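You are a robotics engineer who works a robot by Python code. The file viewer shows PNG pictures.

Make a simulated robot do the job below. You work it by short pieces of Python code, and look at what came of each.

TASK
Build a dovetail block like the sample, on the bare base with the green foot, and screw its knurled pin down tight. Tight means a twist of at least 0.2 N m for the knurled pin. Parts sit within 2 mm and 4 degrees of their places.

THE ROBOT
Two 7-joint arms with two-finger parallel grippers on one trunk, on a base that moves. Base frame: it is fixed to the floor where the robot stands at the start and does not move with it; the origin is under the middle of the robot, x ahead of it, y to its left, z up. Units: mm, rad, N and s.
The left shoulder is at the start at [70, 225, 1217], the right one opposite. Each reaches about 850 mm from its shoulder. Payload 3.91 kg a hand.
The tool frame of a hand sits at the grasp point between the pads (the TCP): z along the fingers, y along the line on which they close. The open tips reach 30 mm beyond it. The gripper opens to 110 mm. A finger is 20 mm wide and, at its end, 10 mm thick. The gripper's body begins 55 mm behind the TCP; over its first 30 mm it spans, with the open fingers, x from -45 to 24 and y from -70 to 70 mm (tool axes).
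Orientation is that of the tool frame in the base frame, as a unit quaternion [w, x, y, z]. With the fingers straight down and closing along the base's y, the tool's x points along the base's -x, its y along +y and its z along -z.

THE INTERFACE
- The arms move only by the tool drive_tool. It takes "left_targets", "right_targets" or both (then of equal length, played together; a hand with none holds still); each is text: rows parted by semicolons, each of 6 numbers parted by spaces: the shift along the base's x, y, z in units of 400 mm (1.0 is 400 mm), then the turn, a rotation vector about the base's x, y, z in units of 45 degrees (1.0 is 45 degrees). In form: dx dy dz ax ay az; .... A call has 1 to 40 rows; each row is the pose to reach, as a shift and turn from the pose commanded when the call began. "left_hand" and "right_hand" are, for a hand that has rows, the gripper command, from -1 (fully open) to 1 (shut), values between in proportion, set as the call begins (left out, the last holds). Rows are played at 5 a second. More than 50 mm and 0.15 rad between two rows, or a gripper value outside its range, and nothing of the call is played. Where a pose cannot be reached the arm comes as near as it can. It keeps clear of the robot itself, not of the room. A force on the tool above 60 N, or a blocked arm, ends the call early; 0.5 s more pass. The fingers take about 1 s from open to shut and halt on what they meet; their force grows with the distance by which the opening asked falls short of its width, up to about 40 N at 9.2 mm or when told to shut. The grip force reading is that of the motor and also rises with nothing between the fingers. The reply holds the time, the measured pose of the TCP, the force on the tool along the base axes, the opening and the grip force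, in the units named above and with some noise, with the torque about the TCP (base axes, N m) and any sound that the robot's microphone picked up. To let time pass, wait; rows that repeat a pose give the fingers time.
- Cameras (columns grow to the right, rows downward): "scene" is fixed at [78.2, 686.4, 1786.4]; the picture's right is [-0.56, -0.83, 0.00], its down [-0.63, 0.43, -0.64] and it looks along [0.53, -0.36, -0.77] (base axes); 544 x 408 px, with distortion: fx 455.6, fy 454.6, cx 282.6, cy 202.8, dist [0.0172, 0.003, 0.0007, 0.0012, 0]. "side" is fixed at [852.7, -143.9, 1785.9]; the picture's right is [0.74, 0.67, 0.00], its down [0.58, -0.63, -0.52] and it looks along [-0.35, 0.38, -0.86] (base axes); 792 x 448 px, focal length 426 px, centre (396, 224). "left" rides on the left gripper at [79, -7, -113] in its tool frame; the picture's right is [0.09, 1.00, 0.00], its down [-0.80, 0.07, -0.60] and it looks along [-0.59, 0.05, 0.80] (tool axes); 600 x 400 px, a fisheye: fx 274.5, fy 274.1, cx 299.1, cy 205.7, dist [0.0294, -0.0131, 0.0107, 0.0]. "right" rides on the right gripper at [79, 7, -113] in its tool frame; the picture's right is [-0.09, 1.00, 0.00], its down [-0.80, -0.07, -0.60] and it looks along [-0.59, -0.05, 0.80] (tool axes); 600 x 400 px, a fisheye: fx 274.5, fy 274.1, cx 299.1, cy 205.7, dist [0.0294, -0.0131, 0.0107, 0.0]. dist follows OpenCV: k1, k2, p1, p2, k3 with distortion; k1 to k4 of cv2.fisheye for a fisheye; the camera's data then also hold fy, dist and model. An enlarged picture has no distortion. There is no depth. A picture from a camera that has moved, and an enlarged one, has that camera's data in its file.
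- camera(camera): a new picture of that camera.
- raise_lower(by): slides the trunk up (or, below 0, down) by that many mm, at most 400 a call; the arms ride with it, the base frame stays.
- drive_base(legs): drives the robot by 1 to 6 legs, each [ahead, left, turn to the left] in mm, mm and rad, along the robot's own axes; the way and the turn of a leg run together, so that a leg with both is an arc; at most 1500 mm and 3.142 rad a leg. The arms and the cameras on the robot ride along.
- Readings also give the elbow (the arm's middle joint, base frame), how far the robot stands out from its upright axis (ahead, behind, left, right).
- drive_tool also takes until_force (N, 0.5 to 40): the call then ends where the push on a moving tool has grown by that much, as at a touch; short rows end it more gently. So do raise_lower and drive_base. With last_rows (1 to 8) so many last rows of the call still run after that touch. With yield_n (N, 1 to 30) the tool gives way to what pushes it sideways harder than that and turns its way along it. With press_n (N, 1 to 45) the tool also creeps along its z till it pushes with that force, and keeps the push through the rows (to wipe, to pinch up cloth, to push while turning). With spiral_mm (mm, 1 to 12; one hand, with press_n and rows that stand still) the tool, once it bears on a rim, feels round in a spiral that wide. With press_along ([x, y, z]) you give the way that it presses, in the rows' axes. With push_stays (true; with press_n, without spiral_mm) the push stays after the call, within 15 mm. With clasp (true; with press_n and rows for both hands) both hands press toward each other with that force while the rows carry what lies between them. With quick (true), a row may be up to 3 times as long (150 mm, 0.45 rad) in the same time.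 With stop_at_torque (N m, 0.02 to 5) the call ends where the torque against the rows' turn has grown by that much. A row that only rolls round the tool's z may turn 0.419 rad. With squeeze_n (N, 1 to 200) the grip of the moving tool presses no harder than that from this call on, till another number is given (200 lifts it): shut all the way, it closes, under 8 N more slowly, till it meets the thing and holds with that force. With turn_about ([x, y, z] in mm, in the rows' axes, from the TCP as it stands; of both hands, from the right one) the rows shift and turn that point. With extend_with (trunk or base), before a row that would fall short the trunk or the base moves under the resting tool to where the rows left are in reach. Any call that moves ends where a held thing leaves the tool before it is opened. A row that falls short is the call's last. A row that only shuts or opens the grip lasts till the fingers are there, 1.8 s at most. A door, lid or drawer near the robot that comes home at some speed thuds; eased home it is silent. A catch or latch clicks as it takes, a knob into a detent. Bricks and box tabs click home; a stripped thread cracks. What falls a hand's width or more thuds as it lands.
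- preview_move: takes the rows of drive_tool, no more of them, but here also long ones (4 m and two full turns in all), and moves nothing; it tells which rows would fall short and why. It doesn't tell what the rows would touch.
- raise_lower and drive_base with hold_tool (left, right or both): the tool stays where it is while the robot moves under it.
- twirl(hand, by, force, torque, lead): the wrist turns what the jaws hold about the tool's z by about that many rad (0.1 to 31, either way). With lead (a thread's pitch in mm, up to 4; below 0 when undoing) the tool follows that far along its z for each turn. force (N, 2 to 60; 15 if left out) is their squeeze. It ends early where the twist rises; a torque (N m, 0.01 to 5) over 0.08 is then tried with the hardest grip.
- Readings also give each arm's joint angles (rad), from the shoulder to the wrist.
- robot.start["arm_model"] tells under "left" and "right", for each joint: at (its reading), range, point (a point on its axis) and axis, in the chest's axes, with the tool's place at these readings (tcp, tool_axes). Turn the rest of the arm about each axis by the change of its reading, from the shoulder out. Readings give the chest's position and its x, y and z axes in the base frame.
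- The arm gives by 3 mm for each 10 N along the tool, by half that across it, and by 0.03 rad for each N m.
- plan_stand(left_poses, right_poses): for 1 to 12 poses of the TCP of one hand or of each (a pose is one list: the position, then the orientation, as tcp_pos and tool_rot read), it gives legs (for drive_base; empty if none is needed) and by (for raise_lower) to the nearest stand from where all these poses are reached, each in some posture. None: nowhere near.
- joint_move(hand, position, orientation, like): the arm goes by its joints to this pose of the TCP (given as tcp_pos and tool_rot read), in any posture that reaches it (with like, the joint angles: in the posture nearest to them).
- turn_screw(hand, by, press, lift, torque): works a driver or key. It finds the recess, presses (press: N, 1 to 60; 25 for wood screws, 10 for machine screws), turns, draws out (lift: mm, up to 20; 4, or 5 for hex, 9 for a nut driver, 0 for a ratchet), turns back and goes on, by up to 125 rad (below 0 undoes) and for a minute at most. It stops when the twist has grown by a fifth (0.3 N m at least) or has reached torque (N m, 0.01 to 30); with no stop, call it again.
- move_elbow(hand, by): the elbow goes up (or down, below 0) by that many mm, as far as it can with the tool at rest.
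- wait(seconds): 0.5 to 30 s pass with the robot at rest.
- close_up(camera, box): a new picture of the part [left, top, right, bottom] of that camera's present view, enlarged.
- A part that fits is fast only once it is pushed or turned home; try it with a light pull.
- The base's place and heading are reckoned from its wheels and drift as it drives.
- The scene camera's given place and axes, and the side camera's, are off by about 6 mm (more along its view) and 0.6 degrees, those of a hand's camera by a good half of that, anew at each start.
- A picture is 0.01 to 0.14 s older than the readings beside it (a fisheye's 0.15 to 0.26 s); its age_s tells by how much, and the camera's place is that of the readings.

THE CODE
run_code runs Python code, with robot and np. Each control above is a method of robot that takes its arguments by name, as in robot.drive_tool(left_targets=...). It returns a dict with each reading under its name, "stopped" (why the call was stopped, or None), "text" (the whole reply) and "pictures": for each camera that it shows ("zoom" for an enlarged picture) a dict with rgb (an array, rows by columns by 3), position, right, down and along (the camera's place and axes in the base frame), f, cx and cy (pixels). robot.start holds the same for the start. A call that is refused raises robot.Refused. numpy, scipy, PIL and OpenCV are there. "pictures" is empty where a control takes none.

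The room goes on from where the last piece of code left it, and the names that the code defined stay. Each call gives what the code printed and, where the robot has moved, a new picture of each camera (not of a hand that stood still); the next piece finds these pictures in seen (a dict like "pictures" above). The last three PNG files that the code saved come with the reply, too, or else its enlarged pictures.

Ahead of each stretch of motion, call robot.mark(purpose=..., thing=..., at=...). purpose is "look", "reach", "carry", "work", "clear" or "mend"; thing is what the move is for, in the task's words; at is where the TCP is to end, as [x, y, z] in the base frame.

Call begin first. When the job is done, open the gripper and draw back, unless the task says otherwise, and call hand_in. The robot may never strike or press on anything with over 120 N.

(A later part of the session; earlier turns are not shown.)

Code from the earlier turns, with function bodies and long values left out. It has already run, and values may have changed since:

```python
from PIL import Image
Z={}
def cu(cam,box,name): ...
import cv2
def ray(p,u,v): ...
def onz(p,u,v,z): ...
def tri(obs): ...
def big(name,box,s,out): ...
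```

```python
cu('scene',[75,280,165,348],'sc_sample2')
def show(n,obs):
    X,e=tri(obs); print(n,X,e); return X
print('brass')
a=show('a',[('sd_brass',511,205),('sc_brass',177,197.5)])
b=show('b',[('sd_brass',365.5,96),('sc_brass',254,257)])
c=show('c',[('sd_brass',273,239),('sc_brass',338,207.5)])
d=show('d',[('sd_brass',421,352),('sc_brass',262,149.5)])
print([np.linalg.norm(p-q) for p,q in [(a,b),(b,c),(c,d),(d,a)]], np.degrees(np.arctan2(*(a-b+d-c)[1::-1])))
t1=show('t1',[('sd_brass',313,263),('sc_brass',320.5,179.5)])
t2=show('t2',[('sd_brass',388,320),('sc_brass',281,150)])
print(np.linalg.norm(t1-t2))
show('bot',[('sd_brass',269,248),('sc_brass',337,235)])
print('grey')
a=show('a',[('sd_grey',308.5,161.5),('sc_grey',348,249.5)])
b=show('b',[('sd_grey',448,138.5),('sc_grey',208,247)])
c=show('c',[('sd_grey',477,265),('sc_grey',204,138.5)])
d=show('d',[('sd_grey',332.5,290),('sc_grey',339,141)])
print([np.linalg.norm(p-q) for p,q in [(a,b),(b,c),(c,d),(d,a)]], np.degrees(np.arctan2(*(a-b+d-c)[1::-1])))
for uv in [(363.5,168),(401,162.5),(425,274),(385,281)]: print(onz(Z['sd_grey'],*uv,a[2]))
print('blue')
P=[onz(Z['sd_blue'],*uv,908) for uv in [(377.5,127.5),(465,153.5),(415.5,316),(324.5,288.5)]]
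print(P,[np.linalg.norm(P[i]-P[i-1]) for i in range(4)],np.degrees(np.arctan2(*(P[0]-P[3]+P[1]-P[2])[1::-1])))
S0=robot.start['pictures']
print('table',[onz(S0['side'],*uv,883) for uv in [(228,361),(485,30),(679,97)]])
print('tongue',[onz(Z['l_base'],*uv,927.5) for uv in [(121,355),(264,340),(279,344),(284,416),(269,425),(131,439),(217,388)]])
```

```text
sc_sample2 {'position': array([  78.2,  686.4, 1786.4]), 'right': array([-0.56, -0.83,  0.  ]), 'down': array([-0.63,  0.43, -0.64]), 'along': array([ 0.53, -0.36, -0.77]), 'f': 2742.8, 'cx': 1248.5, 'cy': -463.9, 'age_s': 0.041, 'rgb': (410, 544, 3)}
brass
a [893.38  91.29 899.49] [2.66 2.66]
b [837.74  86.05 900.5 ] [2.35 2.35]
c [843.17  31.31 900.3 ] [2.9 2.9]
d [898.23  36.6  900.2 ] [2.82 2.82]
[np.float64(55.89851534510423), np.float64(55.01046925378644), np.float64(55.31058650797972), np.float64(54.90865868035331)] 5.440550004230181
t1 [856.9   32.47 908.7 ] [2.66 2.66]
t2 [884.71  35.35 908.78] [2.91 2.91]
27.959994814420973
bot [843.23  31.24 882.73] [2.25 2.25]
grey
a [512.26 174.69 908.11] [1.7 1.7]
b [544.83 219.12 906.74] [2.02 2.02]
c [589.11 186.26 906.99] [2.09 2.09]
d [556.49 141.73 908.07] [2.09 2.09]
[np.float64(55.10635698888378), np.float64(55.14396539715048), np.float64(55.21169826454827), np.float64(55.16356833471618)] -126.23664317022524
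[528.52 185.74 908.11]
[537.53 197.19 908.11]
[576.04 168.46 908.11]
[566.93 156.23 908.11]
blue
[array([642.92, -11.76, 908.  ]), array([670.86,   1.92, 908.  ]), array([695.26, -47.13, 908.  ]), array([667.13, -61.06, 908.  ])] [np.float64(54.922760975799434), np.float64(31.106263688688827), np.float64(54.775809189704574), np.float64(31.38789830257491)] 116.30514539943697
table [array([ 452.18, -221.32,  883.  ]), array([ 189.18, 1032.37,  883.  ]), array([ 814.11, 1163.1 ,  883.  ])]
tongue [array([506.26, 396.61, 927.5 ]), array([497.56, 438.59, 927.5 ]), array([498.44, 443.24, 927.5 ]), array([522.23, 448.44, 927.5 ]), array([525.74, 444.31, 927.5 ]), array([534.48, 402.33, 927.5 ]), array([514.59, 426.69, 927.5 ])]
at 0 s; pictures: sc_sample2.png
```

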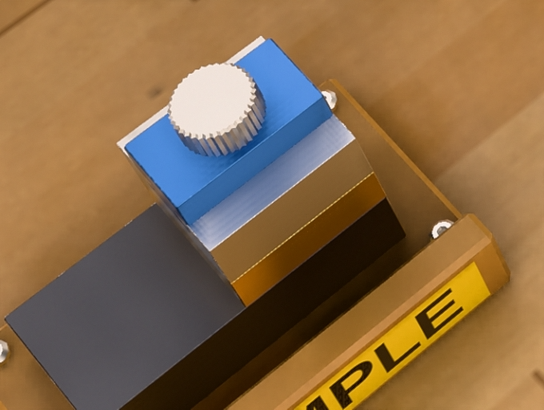

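```python
lib=r'''
import numpy as np, cv2
from PIL import Image
from scipy.spatial import ConvexHull
from scipy.spatial.transform import Rotation as Rot
from scipy.optimize import least_squares
from scipy.ndimage import map_coordinates, gaussian_filter
def box(x0,x1,y0,y1,z0,z1):
    return np.array([[x,y,z] for z in (z0,z1) for x,y in ((x0,y0),(x1,y0),(x1,y1),(x0,y1))],float)
def loop(P): return [(P[i],P[(i+1)%len(P)]) for i in range(len(P))]
def chain(P): return [(P[i],P[i+1]) for i in range(len(P)-1)]
def prism(V):
    n=len(V)//2; return loop(V[:n])+loop(V[n:])+[(V[i],V[i+n]) for i in range(n)]
def circ(r,z,n=24):
    r=r*(1+(np.pi/n)**2/3); t=np.arange(n)*2*np.pi/n; return np.c_[r*np.cos(t),r*np.sin(t),np.full(n,z)]
def rz(P,deg): return np.array(P,float)@Rot.from_euler('z',deg,degrees=True).as_matrix().T
def tongue(D,z):
    w,a,b,t,h,cx,cy=D['w'],D['ta'],D['tb'],D['tl'],D['th'],D['tcx'],D['tcy']
    f=lambda a,z:[[-a,-w,z],[a,-w,z],[a,t-cy,z],[a-cx,t,z],[-a+cx,t,z],[-a,t-cy,z]]
    return np.array(f(b,z)+f(a,z+h))
def grooved(D,H):
    w,a,b,h=D['w'],D['ga'],D['gb'],D['gh']
    E=chain(np.array([[-w,-w,0],[-b,-w,0],[-a,-w,h],[a,-w,h],[b,-w,0],[w,-w,0],[w,w,0],[-w,w,0],[-w,-w,0]]))
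    V=box(-w,w,-w,w,0,H)
    return V,E+[(V[i],V[i+4]) for i in range(4)]
def model(kind,D):
    w=D['w']
    if kind=='base':
        V=box(-w,w,-w,D['L'],-D['Hb'],0);T=tongue(D,0)
        return [V,T],np.array(prism(V)+prism(T)+loop(circ(D['r0'],D['th'])))
    if kind=='brass':
        H=D['H1'];V,E=grooved(D,H);T=rz(tongue(D,H),90)
        return [V,T],np.array(E+loop(V[4:])+prism(T)+loop(circ(D['r'],H+D['th'])))
    if kind=='grey':
        H=D['H2'];V,E=grooved(D,H);E=list(rz(np.array(E),90));n,m,l,d1,d2=D['sn'],D['sw'],D['sl'],D['sd1'],D['sd2']
        top=np.array([[n,w,H],[w,w,H],[w,-w,H],[-w,-w,H],[-w,w,H],[-n,w,H]])
        sl=np.array([[n,w-6,H],[n,-l,H],[-n,-l,H],[-n,w-6,H]])
        return [V],np.array(E+chain(top)+chain(sl))
    if kind=='blue':
        b=D['bw'];V=box(-b,b,-w,w,0,D['H3']);F=box(-D['kw'],D['kw'],-D['kl'],w,-D['kd2'],-D['kd1']);N=box(-D['kn'],D['kn'],-D['kl'],w,-D['kd1'],0)
        return [V,F,N],np.array(prism(V)+loop(circ(D['r3'],D['H3']))+[(F[2],F[3]),(F[2],F[6]),(F[3],F[7])])
    if kind=='pin':
        V=np.r_[circ(D['pr'],0),circ(D['pr'],D['ph'])]
        return [V],np.array(loop(V[24:])+loop(V[:24]))
    if kind=='stand':
        s=D['stw'];V=box(-s,s,-s,s,0,D['sth']);return [V],np.array(prism(V))
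def place(P,pose):
    R=Rot.from_euler('z',pose[3],degrees=True).as_matrix()
    if len(pose)>4: R=Rot.from_rotvec(np.radians([pose[4],pose[5],0])).as_matrix()@R
    return P@R.T+np.array(pose[:3])
def camRT(p,d):
    R=np.c_[p['right'],p['down'],p['along']];U,_,Vt=np.linalg.svd(R);R=U@Vt
    return R@Rot.from_rotvec(np.radians(d[3:6])).as_matrix(), np.array(p['position'])+R@np.array(d[:3])
def proj(p,RT,X):
    c=(X-RT[1])@RT[0]
    return np.stack([p['f']*c[...,0]/c[...,2]+p['cx']-.5,p['f']*c[...,1]/c[...,2]+p['cy']-.5],-1)
def hidden(o,X,solids,eps=0.25):
    hid=np.zeros(len(X),bool);d=o-X
    for V in solids:
        Q=ConvexHull(V).equations;a=X@Q[:,:3].T+Q[:,3]+eps;b=d@Q[:,:3].T
        with np.errstate(all='ignore'): t=-a/b
        lo=np.where(b<0,t,0).max(1).clip(0);hi=np.where(b>0,t,1).min(1)
        hid|=lo<hi
    return hid
def world(objs,D):
    S=[];E=[]
    for kind,pose in objs:
        s,e=model(kind,D);S+=[place(v,pose) for v in s];E.append(place(e,pose))
    return S,np.concatenate(E)
def match(p,RT,objs,D,rad,step=5,thr=3.0):
    S,E=world(objs,D);uv=proj(p,RT,E);L=np.linalg.norm(uv[:,1]-uv[:,0],axis=1)
    I=[];T=[]
    for i,l in enumerate(L):
        n=max(1,min(60,int(l/step)));I+=[i]*n;T+=list((np.arange(n)+.5)/n)
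    I=np.array(I);T=np.array(T);X=E[I,0]*(1-T[:,None])+E[I,1]*T[:,None]
    q=proj(p,RT,X);h,w=p['rgb'].shape[:2]
    ok=~hidden(RT[1],X,S)&(q[:,0]>rad+2)&(q[:,0]<w-rad-3)&(q[:,1]>rad+2)&(q[:,1]<h-rad-3)
    for poly in p.get('mask',[]):
        ok&=np.array([cv2.pointPolygonTest(np.array(poly,np.float32),(float(a),float(b)),True)<-3 for a,b in q])
    I,T,q=I[ok],T[ok],q[ok]
    t=(uv[I,1]-uv[I,0])/L[I,None];n=np.c_[-t[:,1],t[:,0]]
    if 'sm' not in p: p['sm']=gaussian_filter(p['rgb'].astype(float),(0.6,0.6,0))
    s=np.arange(-rad-1,rad+1.01,0.25);prof=0
    for k in (-1.5,0,1.5):
        P=q[:,None]+s[None,:,None]*n[:,None]+k*t[:,None]
        prof=prof+np.stack([map_coordinates(p['sm'][...,c],[P[...,1],P[...,0]],order=1,mode='nearest') for c in range(3)],-1)/3
    g=np.linalg.norm(prof[:,6:]-prof[:,:-6],axis=-1)/1.5;ss=s[3:-3]
    pk=np.zeros_like(g,bool);pk[:,1:-1]=(g[:,1:-1]>=g[:,:-2])&(g[:,1:-1]>=g[:,2:])&(g[:,1:-1]>thr)
    sc=np.where(pk,np.sqrt(g)*np.exp(-.5*(ss/(0.8*rad))**2),0);j=sc.argmax(1);ok=sc.max(1)>0
    return dict(I=I[ok],T=T[ok],n=n[ok],m=(q+ss[j][:,None]*n)[ok])
def resid(p,RT,objs,D,M):
    S,E=world(objs,D);X=E[M['I'],0]*(1-M['T'][:,None])+E[M['I'],1]*M['T'][:,None]
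    return ((proj(p,RT,X)-M['m'])*M['n']).sum(1)
def overlay(p,RT,objs,D,s=2,crop=True):
    S,E=world(objs,D);im=cv2.resize(p['rgb'],None,fx=s,fy=s,interpolation=cv2.INTER_CUBIC)
    uv=proj(p,RT,E);X=np.concatenate([np.linspace(e[0],e[1],max(2,min(150,int(np.linalg.norm(u[1]-u[0])/4)))) for e,u in zip(E,uv)])
    q=(proj(p,RT,X[~hidden(RT[1],X,S)])+.5)*s-.5
    for a,b in q:
        if abs(a)<1e4 and abs(b)<1e4: cv2.circle(im,(int(a*16),int(b*16)),12,(255,0,0),-1,cv2.LINE_AA,4)
    if crop:
        lo=np.maximum(q.min(0)-30,0).astype(int);hi=(q.max(0)+30).astype(int);im=im[lo[1]:hi[1],lo[0]:hi[0]]
    return im
def sheet(ims,name,W=1500):
    rows=[];cur=[];x=0
    for im in ims:
        if cur and x+im.shape[1]>W: rows.append(cur);cur=[];x=0
        cur.append(im);x+=im.shape[1]
    rows.append(cur)
    H=sum(max(i.shape[0] for i in r) for r in rows);out=np.zeros((H,max(sum(i.shape[1] for i in r) for r in rows),3),np.uint8);y=0
    for r in rows:
        x=0
        for i in r: out[y:y+i.shape[0],x:x+i.shape[1]]=i;x+=i.shape[1]
        y+=max(i.shape[0] for i in r)
    Image.fromarray(out).save(name)
def fit(P,free,views,camf,rads=(6,3,2),extra=None,verbose=True):
    # free: name -> (prior mean, sigma); views: list of (picture, fn(P)->objs)
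    keys=list(free);sz=[np.size(P[k]) for k in keys]
    mu=np.concatenate([np.broadcast_to(np.array(free[k][0] if free[k][0] is not None else P[k],float),(n,)) for k,n in zip(keys,sz)])
    sg=np.concatenate([np.broadcast_to(np.array(free[k][1],float),(n,)) for k,n in zip(keys,sz)])
    def un(x):
        Q=dict(P);i=0
        for k,n in zip(keys,sz): Q[k]=float(x[i]) if np.ndim(P[k])==0 else x[i:i+n].copy();i+=n
        return Q
    x=np.concatenate([np.atleast_1d(P[k]) for k in keys]).astype(float)
    for rad in rads:
        Q=un(x);Ms=[match(p,camf(p,Q),f(Q),Q,rad) for p,f in views]
        def F(x):
            Q=un(x);return np.concatenate([resid(p,camf(p,Q),f(Q),Q,M) for (p,f),M in zip(views,Ms)])
        def G(x): return np.r_[(x-mu)/sg,extra(un(x)) if extra else []]
        r0=F(x);g0=G(x);e=np.eye(len(x))*1e-3
        J=np.stack([(F(x+d)-r0)/1e-3 for d in e],1);Jg=np.stack([(G(x+d)-g0)/1e-3 for d in e],1)
        dx=np.zeros(len(x));c=max(0.5,rad/4)
        for it in range(12):
            r=r0+J@dx;wt=1/(1+(r/c)**2)/2.0**2 if it else np.ones(len(r))/2.0**2
            A=J.T@(J*wt[:,None])+Jg.T@Jg;dx=-np.linalg.solve(A,J.T@(wt*r0)+Jg.T@g0)
        x=x+dx
    Q=un(x);sd=un(np.sqrt(np.diag(np.linalg.inv(A))))
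    if verbose:
        print('med res',{p.get('name'):(len(M['I']),round(float(np.median(abs(resid(p,camf(p,Q),f(Q),Q,M)))),2)) for (p,f),M in zip(views,Ms)})
        for k in keys: print(k,np.round(Q[k],2),'+-',np.round(sd[k],2))
    return Q
'''
open('lib.py','w').write(lib); exec(lib)
for n,p in Z.items():
    p['name']=n; p['cam']={'sd':'side','sc':'scene','l':'left','r':'right'}[n.split('_')[0]]
P=dict(w=27.5,L=86.,Hb=30.,ta=14.,tb=9.5,tl=19.5,th=8.5,tcx=2.,tcy=4.,r0=4.,r=4.5,r3=4.5,H1=17.,H2=24.5,H3=14.,ga=15.,gb=10.,gh=9.,sn=7.3,sw=11.,sl=20.,sd1=5.,sd2=10.,bw=15.6,kw=10.5,kn=7.,kl=19.5,kd1=5.,kd2=10.,pr=12.,ph=16.,stw=20.,sth=45.,
  c_side=np.zeros(6),c_scene=np.zeros(6),c_left=np.zeros(6),c_right=np.zeros(6))
def camf(p,Q):
    d=Q['c_'+p['cam']]
    if p.get('shot') in Q: d=d+Q[p['shot']]
    return camRT(p,d)
# initial bundle from picked corners
names=['c_side','c_scene','c_left','c_right']
def pts(x):
    zt,zb=x[24],x[25];B=[x[26],x[27],zb,x[28]];R1=[x[29],x[30],zt,x[31]];G=[x[32],x[33],zt,x[34]];K=[x[35],x[36],zt+x[38],x[37]];Sm=[x[39],x[40],zb,x[41]]
    w,L,H1,H2,H3=x[42:47]
    O=[]
    def add(pose,X,obs):
        for o in obs: O.append((place(np.array(X,float),pose),)+o)
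    add(B,[0,0,8.5],[('sd_base',385.5,207),('sc_base',321.5,103),('l_base',217,388),('r_base',304,373.5)])
    add(B,[w,L,0],[('sd_base',519,115),('sc_base',129,204),('l_base',495,426),('r_base',441,368)])
    add(B,[-w,L,0],[('sd_base',414,69),('sc_base',221,287),('l_base',499,260),('r_base',503,282)])
    add(B,[-w,-w,0],[('sd_base',301,235),('sc_base',414,111),('l_base',117,302),('r_base',252,337)])
    add(B,[w,-w,0],[('sd_base',411,287),('sc_base',320,35),('l_base',135,461),('r_base',215,414)])
    add(R1,[-w,w,H1],[('sd_brass',511,205),('sc_brass',177,197.5)])
    add(R1,[-w,-w,H1],[('sd_brass',365.5,96),('sc_brass',254,257)])
    add(R1,[w,-w,H1],[('sd_brass',273,239),('sc_brass',338,207.5)])
    add(R1,[w,w,H1],[('sd_brass',421,352),('sc_brass',262,149.5)])
    add(R1,[-w,-w,0],[('sc_brass',252.5,283.5)])
    add(G,[w,-w,H2],[('sd_grey',308.5,161.5),('sc_grey',348,249.5),('r_grey',270,203),('l_grey',311,204)])
    add(G,[w,-w,0],[('r_grey',229,157),('l_grey',348,165)])
    add(G,[-w,-w,H2],[('sd_grey',448,138.5),('sc_grey',208,247),('r_grey',410,297)])
    add(G,[-w,w,H2],[('sd_grey',477,265),('sc_grey',204,138.5)])
    add(G,[w,w,H2],[('sd_grey',332.5,290),('sc_grey',339,141),('l_grey',208,361)])
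    add(K,[0,0,H3],[('sd_blue',395.5,219.5),('sc_blue',254.5,207),('l_blue',299,330)])
    add(K,[-15.6,w,H3],[('sd_blue',377.5,127.5),('l_blue',330,261)])
    add(K,[15.6,-w,H3],[('sd_blue',415.5,316),('l_blue',271,396)])
    add(Sm,[-w,-w,H1+H2],[('sd_sample',360,184),('sc_sample',341.5,102.5)])
    add(Sm,[-w,w,H1+H2],[('sd_sample',401,109),('sc_sample',252,174),('l_sample',326,359)])
    add(Sm,[-w,-w,0],[('sd_sample',335,245.5),('sc_sample',361,141)])
    add(Sm,[-w,L,0],[('sd_sample',416,100),('sc_sample',180,284),('l_sample',405,288)])
    add(Sm,[-15.6,-w,H1+H2+H3],[('sd_sample',394,172.5),('sc_sample',321.5,77.5)])
    return O
def F(x):
    Q={n:x[6*i:6*i+6] for i,n in enumerate(names)}
    r=[proj(Z[n],camf(Z[n],Q),X)-[u,v] for X,n,u,v in pts(x)]
    return np.r_[np.concatenate(r),x[:12]/np.tile([4,4,7,.4,.4,.4],2),x[12:24]/np.tile([2.2,2.2,3.5,.22,.22,.22],2)]
x0=np.r_[np.zeros(24),883,919,519,425,12,868,61,-84.5,551,181,-126,670,-28,26,10,618,721,12,27.5,86,17,24.5,14]
s=least_squares(F,x0,loss='soft_l1');x=s.x;print(x[:24].reshape(4,6),x[24:],np.abs(s.fun).max(),np.std(s.fun))
for i,n in enumerate(names): P[n]=x[6*i:6*i+6].copy()
P.update(zt=x[24],zb=x[25],B=x[26:29].copy(),R1=x[29:32].copy(),G=x[32:35].copy(),K=x[35:38].copy(),kd2=x[38],Sm=x[39:42].copy(),w=x[42],L=x[43],H1=x[44],H2=x[45],H3=x[46])
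def ray2(p,u,v):
    R,o=camf(p,P);d=R@np.array([(u+.5-p['cx'])/p['f'],(v+.5-p['cy'])/p['f'],1]);return o,d/np.linalg.norm(d)
def onz2(p,u,v,z):
    if isinstance(p,str): p=Z[p]
    o,d=ray2(p,u,v); return o+d*(z-o[2])/d[2]
def tri2(obs):
    A=np.zeros((3,3));b=np.zeros(3);R=[]
    for p,u,v in obs:
        o,d=ray2(Z[p],u,v);M=np.eye(3)-np.outer(d,d);A+=M;b+=M@o;R.append((o,M))
    X=np.linalg.solve(A,b)
    return X,np.array([np.linalg.norm(M@(X-o)) for o,M in R])
print('pin top',tri2([('sd_pin',418,169),('sc_pin',258.5,135)]))
print('sample pin top',tri2([('sd_sample',456,125),('sc_sample',253.5,81)]))
print('stand',tri2([('sd_pin',380,134),('sc_pin',251,237)]),tri2([('sd_pin',475,177),('sc_pin',185,184)]),tri2([('sd_pin',331,228),('sc_pin',344,166)]),tri2([('sd_pin',306,283),('sc_pin',354,235)]))
```

```text
[[ 0.42  2.99 -7.4  -0.08  0.05 -0.13]
 [ 1.69  6.74 -5.04  0.23 -0.02  0.17]
 [-3.09  1.6   2.07 -0.17  0.23 -0.  ]
 [ 3.84 -1.14 -2.8   0.38 -0.04  0.05]] [ 876.41  917.92  519.19  426.27   11.96  872.99   57.67  -84.57  551.94  178.51 -126.65  673.28  -32.4    26.67   10.46  620.1   725.07   12.18
   27.85   85.72   18.28   24.11   13.79] 2.0347272694574485 0.6785736335703451
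pin top (array([723.94, 428.21, 947.43]), array([0.24, 0.24]))
sample pin top (array([619.79, 725.17, 987.83]), array([0.21, 0.21]))
stand (array([699.51, 448.49, 922.52]), array([0.01, 0.01])) (array([738.34, 457.34, 922.07]), array([0.09, 0.09])) (array([710.07, 399.81, 922.23]), array([0.08, 0.08])) (array([709.59, 399.97, 877.06]), array([0.23, 0.23]))
at 0 s; pictures: none, as the robot has not moved
```

```python
P.update(w=27.8,th=9.,ph=14.,Hb=33.,Pn=np.array([723.9,428.2,933.4]))
def oB(Q): return [('base',[Q['B'][0],Q['B'][1],Q['zb'],Q['B'][2]])]
def oR(Q): return [('brass',[Q['R1'][0],Q['R1'][1],Q['zt'],Q['R1'][2]])]
def oG(Q): return [('grey',[Q['G'][0],Q['G'][1],Q['zt'],Q['G'][2]])]
def oK(Q): return [('blue',[Q['K'][0],Q['K'][1],Q['zt']+Q['kd2'],Q['K'][2]])]
def oP(Q): return [('pin',[*Q['Pn'],0])]
def stack(Q,k,n):
    x,y,a=Q[k];z=Q['zb'];h=np.cumsum([0,0,Q['H1'],Q['H2'],Q['H3']])
    return [(kd,[x,y,z+hh,a]) for kd,hh in zip(['base','brass','grey','blue','pin'],h)][:n]
def oS(Q): return stack(Q,'Sm',5)
Z['r_grey']['mask']=[[(0,120),(95,158),(150,235),(185,285),(285,398),(355,490),(600,490),(600,600),(0,600)]]
Z['l_grey']['mask']=[[(230,410),(325,400),(380,315),(430,248),(490,230),(600,240),(600,600),(80,600)]]
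Z['l_sample']['mask']=[[(0,115),(40,130),(110,220),(170,240),(380,500),(0,500)]]
Z['sc_blue']['mask']=[[(0,0),(300,0),(200,170),(215,200),(275,250),(275,410),(0,410)]]
V0=[(Z[n],f) for n,f in [('sd_base',oB),('sc_base',oB),('l_base',oB),('r_base',oB),('sd_brass',oR),('sc_brass',oR),('sd_grey',oG),('sc_grey',oG),('r_grey',oG),('l_grey',oG),('sd_blue',oK),('sc_blue',oK),('l_blue',oK),('sd_pin',oP),('sc_pin',oP),('sd_sample',oS),('sc_sample2',oS),('l_sample',oS)]]
sF=[4,4,7,.4,.4,.4];sH=[2.2,2.2,3.5,.22,.22,.22]
free={'c_side':(0,sF),'c_scene':(0,sF),'c_left':(0,sH),'c_right':(0,sH)}
for k in 'zt zb B R1 G K Sm Pn'.split(): free[k]=(None,30)
DIM='w L Hb ta tb tl th tcx tcy r0 r r3 H1 H2 H3 ga gb gh sn sl bw kw kd2 pr ph'.split()
for k in DIM: free[k]=(None,2)
P=fit(P,free,V0,camf,rads=(5,3,2,2))
ims=[overlay(p,camf(p,P),f(P),P,s=2) for p,f in V0]
sheet(ims[:4],'a.png',1700);sheet(ims[4:13],'b.png',1700);sheet(ims[13:],'c.png',1700)
```

```text
med res {'sd_base': (306, 0.25), 'sc_base': (332, 0.26), 'l_base': (395, 0.25), 'r_base': (346, 0.25), 'sd_brass': (335, 0.27), 'sc_brass': (220, 0.25), 'sd_grey': (209, 0.25), 'sc_grey': (192, 0.25), 'r_grey': (220, 0.23), 'l_grey': (147, 0.27), 'sd_blue': (180, 0.51), 'sc_blue': (75, 0.23), 'l_blue': (221, 0.26), 'sd_pin': (33, 0.27), 'sc_pin': (35, 0.27), 'sd_sample': (574, 0.48), 'sc_sample2': (718, 0.28), 'l_sample': (185, 0.25)}
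c_side [ 0.65  2.67 -9.48 -0.11  0.02 -0.04] +- [2.25 2.34 3.51 0.08 0.08 0.11]
c_scene [ 2.4   6.31 -5.99  0.26 -0.02  0.23] +- [2.17 1.72 3.57 0.04 0.09 0.1 ]
c_left [-3.36  2.61  0.97 -0.12  0.21  0.05] +- [1.59 1.53 2.1  0.08 0.08 0.1 ]
c_right [ 3.31 -2.07 -1.08  0.24  0.14  0.13] +- [1.72 1.6  2.27 0.13 0.14 0.1 ]
zt 877.38 +- 2.81
zb 918.7 +- 2.69
B [519.43 425.72  11.96] +- [1.89 1.76 0.14]
R1 [873.16  56.4  -84.42] +- [2.88 1.89 0.2 ]
G [ 551.87  177.75 -126.61] +- [1.91 1.47 0.16]
K [672.97 -33.66  25.92] +- [2.28 1.85 0.2 ]
Sm [620.62 724.61  12.04] +- [2.31 2.77 0.14]
Pn [724.61 427.68 933.65] +- [2.39 1.94 2.64]
w 28.06 +- 0.12
L 85.9 +- 0.38
Hb 29.38 +- 0.18
ta 14.58 +- 0.08
tb 10.43 +- 0.15
tl 19.71 +- 0.16
th 8.17 +- 0.12
tcx 2.45 +- 0.38
tcy 4.78 +- 0.71
r0 4.28 +- 0.11
r 4.25 +- 0.13
r3 4.52 +- 0.1
H1 18.32 +- 0.15
H2 23.97 +- 0.17
H3 13.63 +- 0.15
ga 15.43 +- 0.52
gb 9.95 +- 0.53
gh 8.74 +- 0.24
sn 7.43 +- 0.08
sl 20.42 +- 0.17
bw 15.81 +- 0.08
kw 11.95 +- 0.34
kd2 10.35 +- 0.27
pr 12.82 +- 0.1
ph 14.92 +- 0.24
at 0 s; pictures: a.png, b.png, c.png
```

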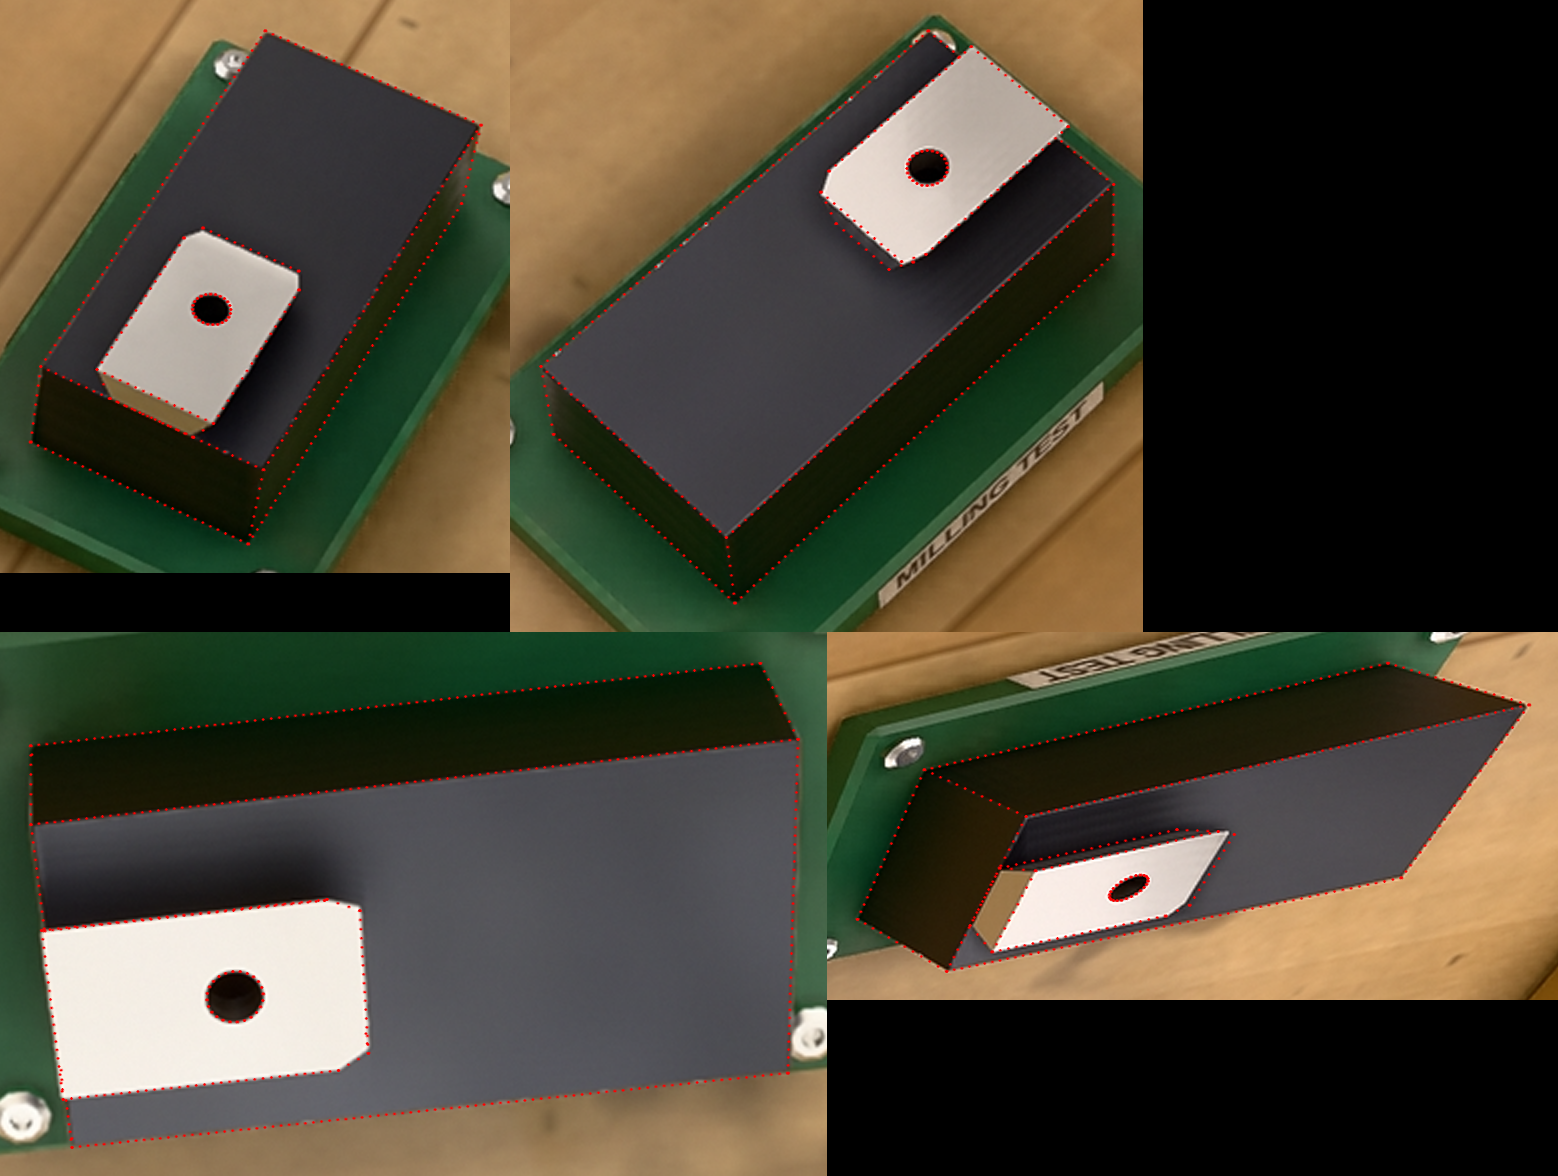

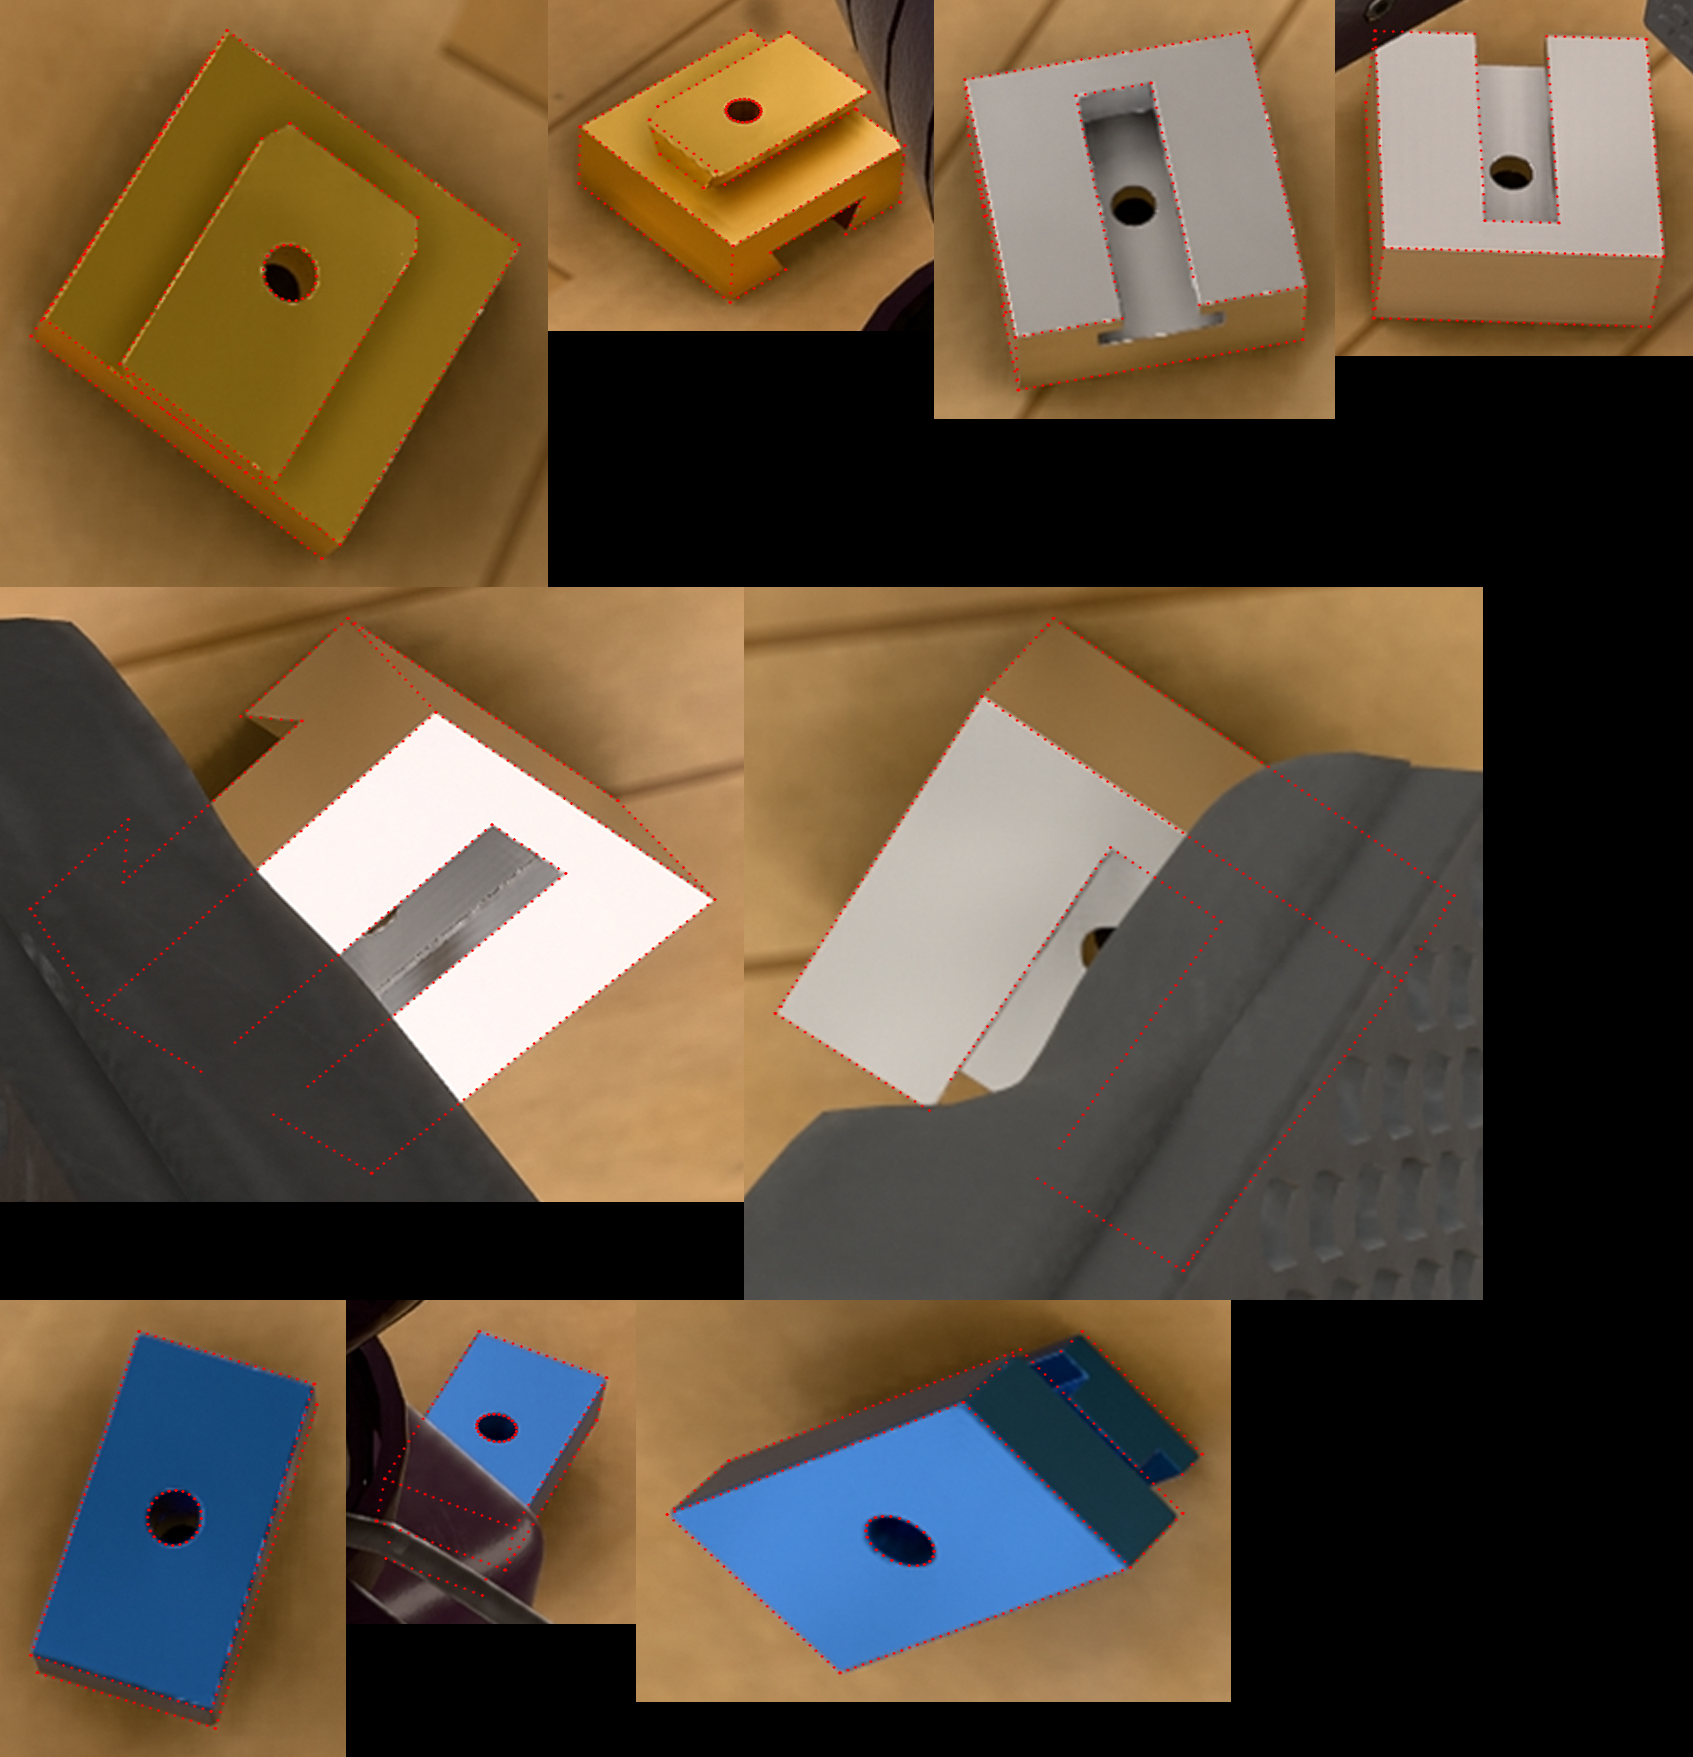

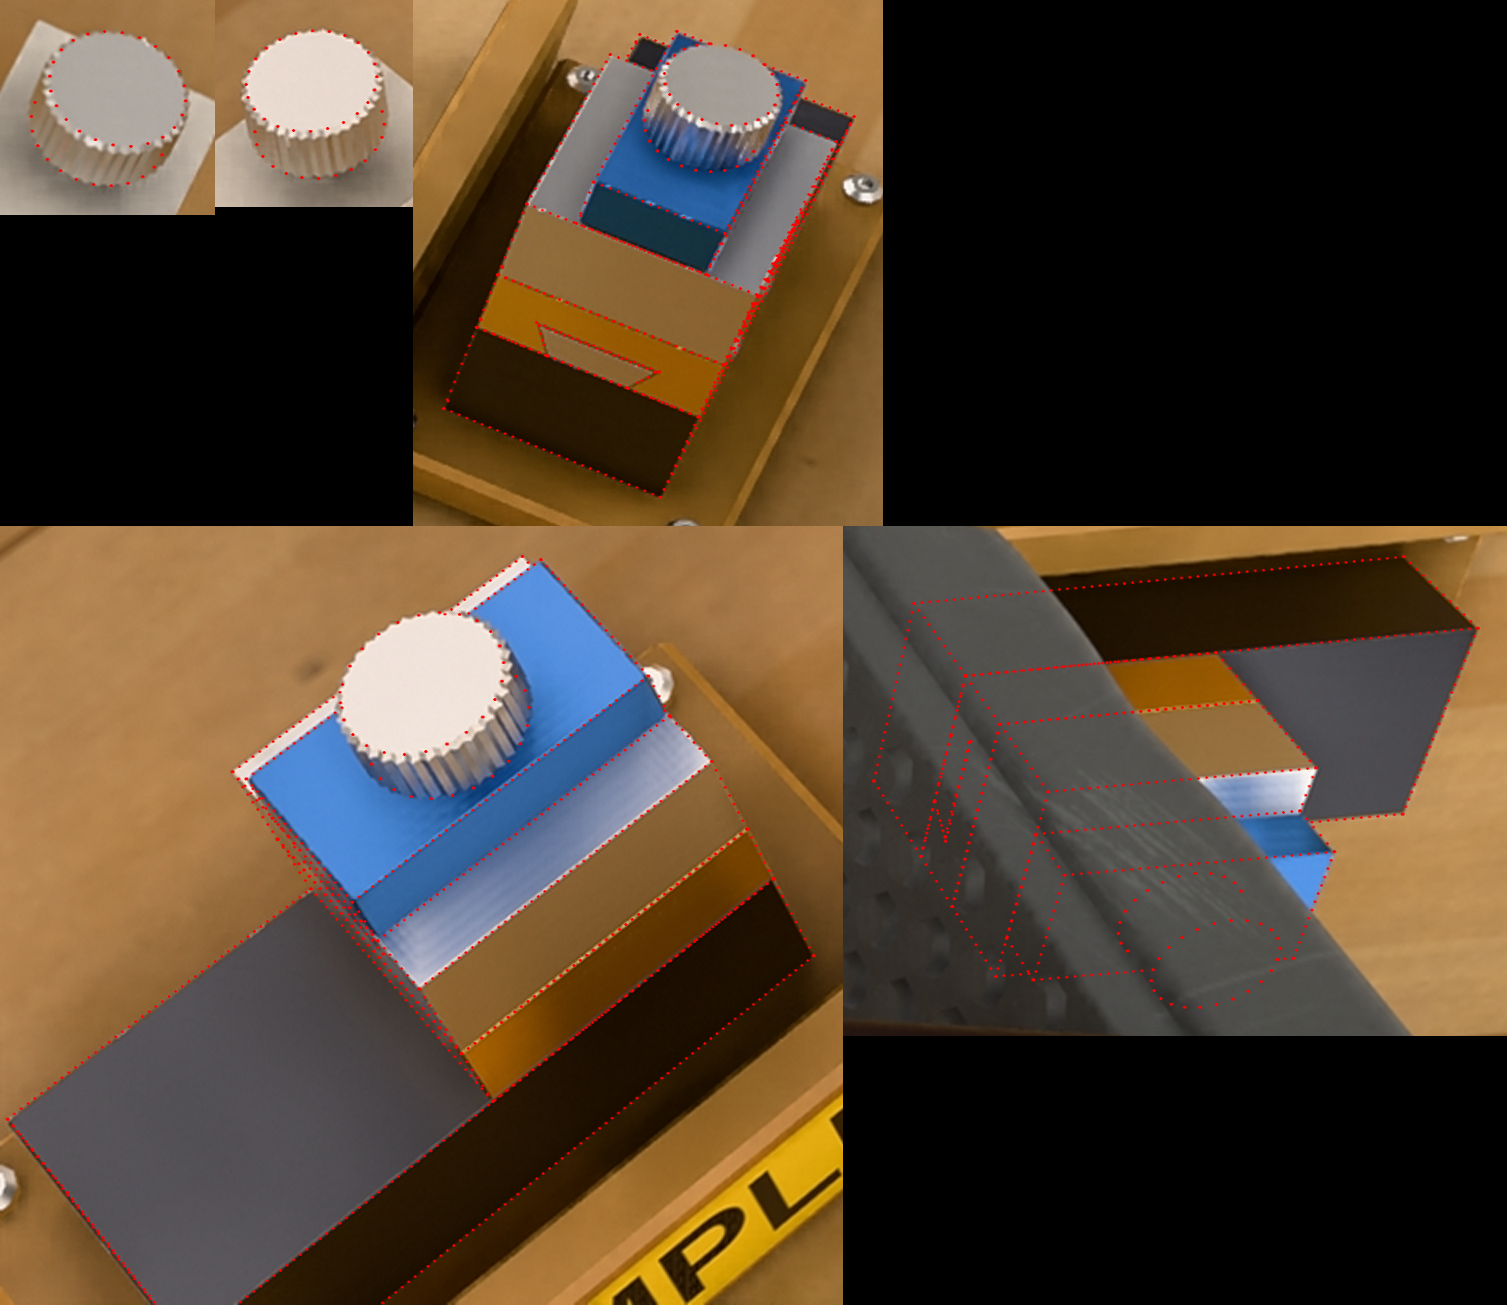

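```python
R0=Rot.from_quat([0,1,0,0])
def Rpsi(psi): return Rot.from_euler('z',psi,degrees=True)*R0
def wxyz(R): q=R.as_quat(); return [float(q[3]),*map(float,q[:3])]
def Rq(q): return Rot.from_quat([*q[1:],q[0]])
def pose7(p,psi): return [*map(float,p),*wxyz(Rpsi(psi))]
Bp=lambda x,y,z: place(np.array([x,y,z],float),[P['B'][0],P['B'][1],P['zb'],P['B'][2]])
lead=[([873,56,911],5.6),(Bp(0,55,33),102),(Bp(0,0,33),102),([552,178,911],53.4),(Bp(-55,0,52),192),(Bp(0,0,52),192),([673,-34,920],116),(Bp(0,55,75),102),(Bp(0,0,75),102),([725,428,964],150),(Bp(0,0,150),150)]
pl=[pose7(*a) for a in lead]
print(robot.plan_stand(right_poses=pl)['text'])
print(robot.plan_stand(left_poses=pl)['text'])
print('leg feet',onz(S0['right'],276,79,0),onz(S0['right'],508,38,0),onz(S0['scene'],391,327,0),onz(S0['scene'],425,288,0))
print('base front',onz(S0['right'],305,21,250),onz(S0['scene'],440,365,250))
AM=robot.start['arm_model']
def fk(side,q):
    m=AM[side];R=np.eye(3);t=np.zeros(3);pts=[]
    for i in range(7):
        a=np.array(m['axis'][i]);a/=np.linalg.norm(a);p=np.array(m['point'][i]);Ri=Rot.from_rotvec(a*(q[i]-m['at'][i])).as_matrix()
        pts.append(R@p+t);t=R@(p-Ri@p)+t;R=R@Ri
    return R@np.array(m['tcp'])+t,R@np.array(m['tool_axes']).T,np.array(pts)
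cu('side',[0,0,400,340],'sd_robot');
```

```text
legs: [[225.0, 150.0, 0.0], [0.0, 0.0, 0.524]]
by: 0.0
legs: [[150.0, 0.0, 0.0], [0.0, 0.0, -0.524]]
by: 0.0
leg feet [ 500.25 -166.17    0.  ] [274.1  973.16   0.  ] [ 507.83 -147.11    0.  ] [ 559.94 -396.9     0.  ]
base front [264.65 -24.61 250.  ] [255.26 -73.63 250.  ]
sd_robot {'position': array([ 852.7, -143.9, 1785.9]), 'right': array([0.74, 0.67, 0.  ]), 'down': array([ 0.58, -0.63, -0.52]), 'along': array([-0.35,  0.38, -0.86]), 'f': 561.9, 'cx': 521.8, 'cy': 295.2, 'age_s': 0.028, 'rgb': (448, 792, 3)}
at 0 s; pictures: scene, side, sd_robot.png
```

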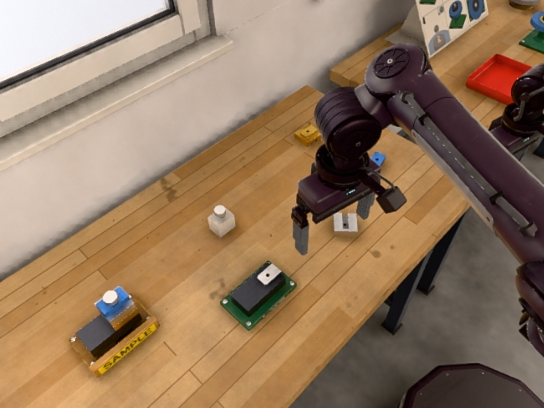

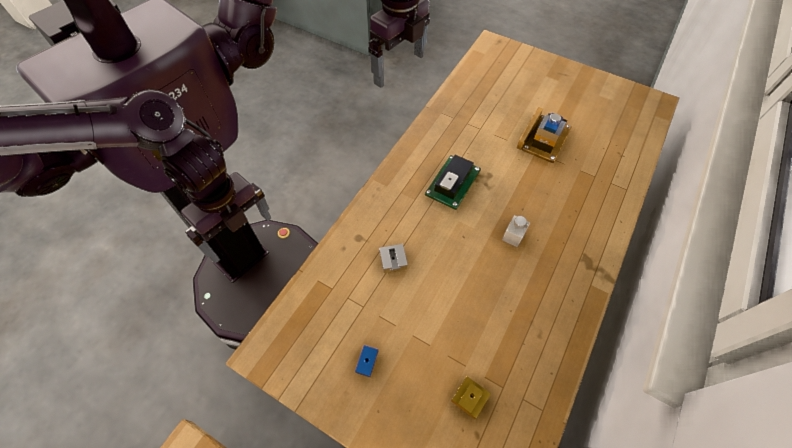

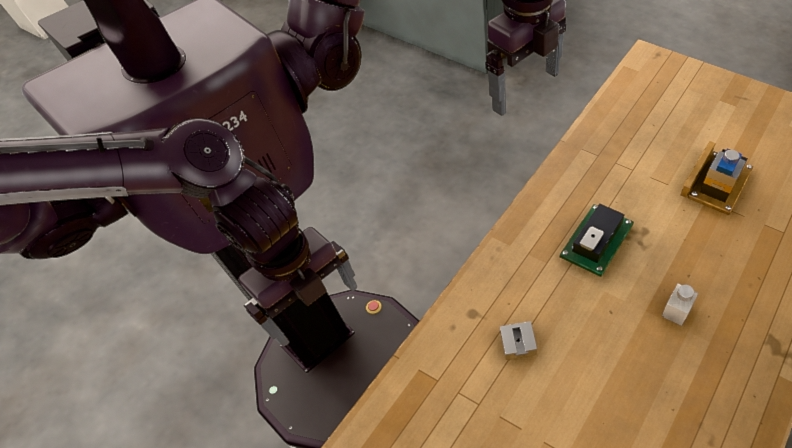

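```python
from scipy.optimize import minimize
def best_margin(side,p,psi,stand,zc=1217,n=6,seed=0):
    Rs=Rot.from_euler('z',stand[2],degrees=True)
    pl=Rs.inv().apply(np.array(p)-[stand[0],stand[1],0])-[3,0,zc];Rl=(Rs.inv()*Rpsi(psi)).as_matrix()
    rg=np.array(AM[side]['range']);rng=np.random.default_rng(seed);best=(-9,None)
    def eq(x):
        t,R,_=fk(side,x[:7]);return np.r_[(t-pl)/200,Rot.from_matrix(R@Rl.T).as_rotvec()]
    for k in range(n):
        q0=np.array(AM[side]['at']) if k==0 else rng.uniform(rg[:,0],rg[:,1])
        s=minimize(lambda x:-x[7],np.r_[q0,0],constraints=[dict(type='eq',fun=eq),dict(type='ineq',fun=lambda x:np.r_[x[:7]-rg[:,0]-x[7],rg[:,1]-x[:7]-x[7]])],method='SLSQP',options=dict(maxiter=40))
        if np.abs(eq(s.x)).max()<1e-3 and s.x[7]>best[0]: best=(s.x[7],s.x[:7])
    return best
def rows_from(p0,Ra,poses):
    out=[]
    for p,R in poses:
        out.append(' '.join('%.5f'%v for v in np.r_[(np.array(p)-p0)/400,np.degrees((R*Ra.inv()).as_rotvec())/45]))
    return '; '.join(out)
def prev(seq,stand,side='right'):
    Rs=Rot.from_euler('z',stand[2],degrees=True)
    poses=[(Rs.inv().apply(np.array(p,float)-[stand[0],stand[1],0]),Rs.inv()*Rpsi(psi)) for p,psi in seq]
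    r=robot.preview_move(**{side+'_targets':rows_from(np.array(robot.start[side+'_tcp_pos']),Rq(robot.start[side+'_tool_rot']),poses)})
    return r['text']
import time
for st in [(200,200,12),(190,250,12),(210,170,25)]:
    t=time.time()
    try: print(st,prev(lead,st),time.time()-t)
    except Exception as e: print(st,e)
st=(200,200,12)
for i in (0,1,3,4,6,9):
    t=time.time();print(lead[i],best_margin('right',*lead[i],st,n=3),time.time()-t)
```

```text
(200, 200, 12) right hand would fall short: row 1, 2, 3, 4, 5, 6, 7, 8, 9, 10, 11 (row 1: joint 3, 7 at its end (1 is at the shoulder); short by 312.0 mm and 0.087 rad; another posture of the arm reaches the last pose; with extend_with the robot looks for a place from which the rows are in reach) 1.4222254753112793
(190, 250, 12) right hand would fall short: row 1, 2, 3, 4, 5, 6, 7, 8, 9, 10, 11 (row 1: joint 3, 7 at its end (1 is at the shoulder); short by 347.0 mm and 0.087 rad; another posture of the arm reaches the last pose; with extend_with the robot looks for a place from which the rows are in reach) 1.1840240955352783
(210, 170, 25) right hand would fall short: row 1, 2, 3, 4, 5, 6, 7, 8, 9, 10, 11 (row 1: joint 3, 7 at its end (1 is at the shoulder); short by 336.0 mm and 0.262 rad; another posture of the arm reaches the last pose; with extend_with the robot looks for a place from which the rows are in reach) 1.263512372970581
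([873, 56, 911], 5.6) (np.float64(-0.39596431009683053), array([ 1.99,  0.19, -2.96,  1.15, -0.36,  0.82, -3.4 ])) 0.17677521705627441
(array([508.03, 479.53, 951.7 ]), 102) (np.float64(-0.4603042690979862), array([ 2.62, -0.86, -2.56,  1.4 ,  0.4 ,  0.76, -3.46])) 0.10807991027832031
([552, 178, 911], 53.4) (np.float64(-0.3088861346751095), array([ 2.63, -0.49, -2.87,  2.26,  0.28,  0.23, -3.31])) 0.11648106575012207
(array([465.62, 414.33, 970.7 ]), 192) (np.float64(-4.693309982780933), array([-2.77, -2.67, -7.26, -1.53,  6.16,  2.12,  7.22])) 0.11858820915222168
([673, -34, 920], 116) (np.float64(-1.7325768003843902), array([ 1.82, -0.6 , -4.3 ,  1.98,  1.24,  0.09, -4.73])) 0.10644197463989258
([725, 428, 964], 150) (np.float64(-1.0224317852590128), array([ 1.88, -0.7 , -3.59,  0.67,  1.11,  0.85, -4.02])) 0.16748905181884766
at 0 s; pictures: scene, side
```

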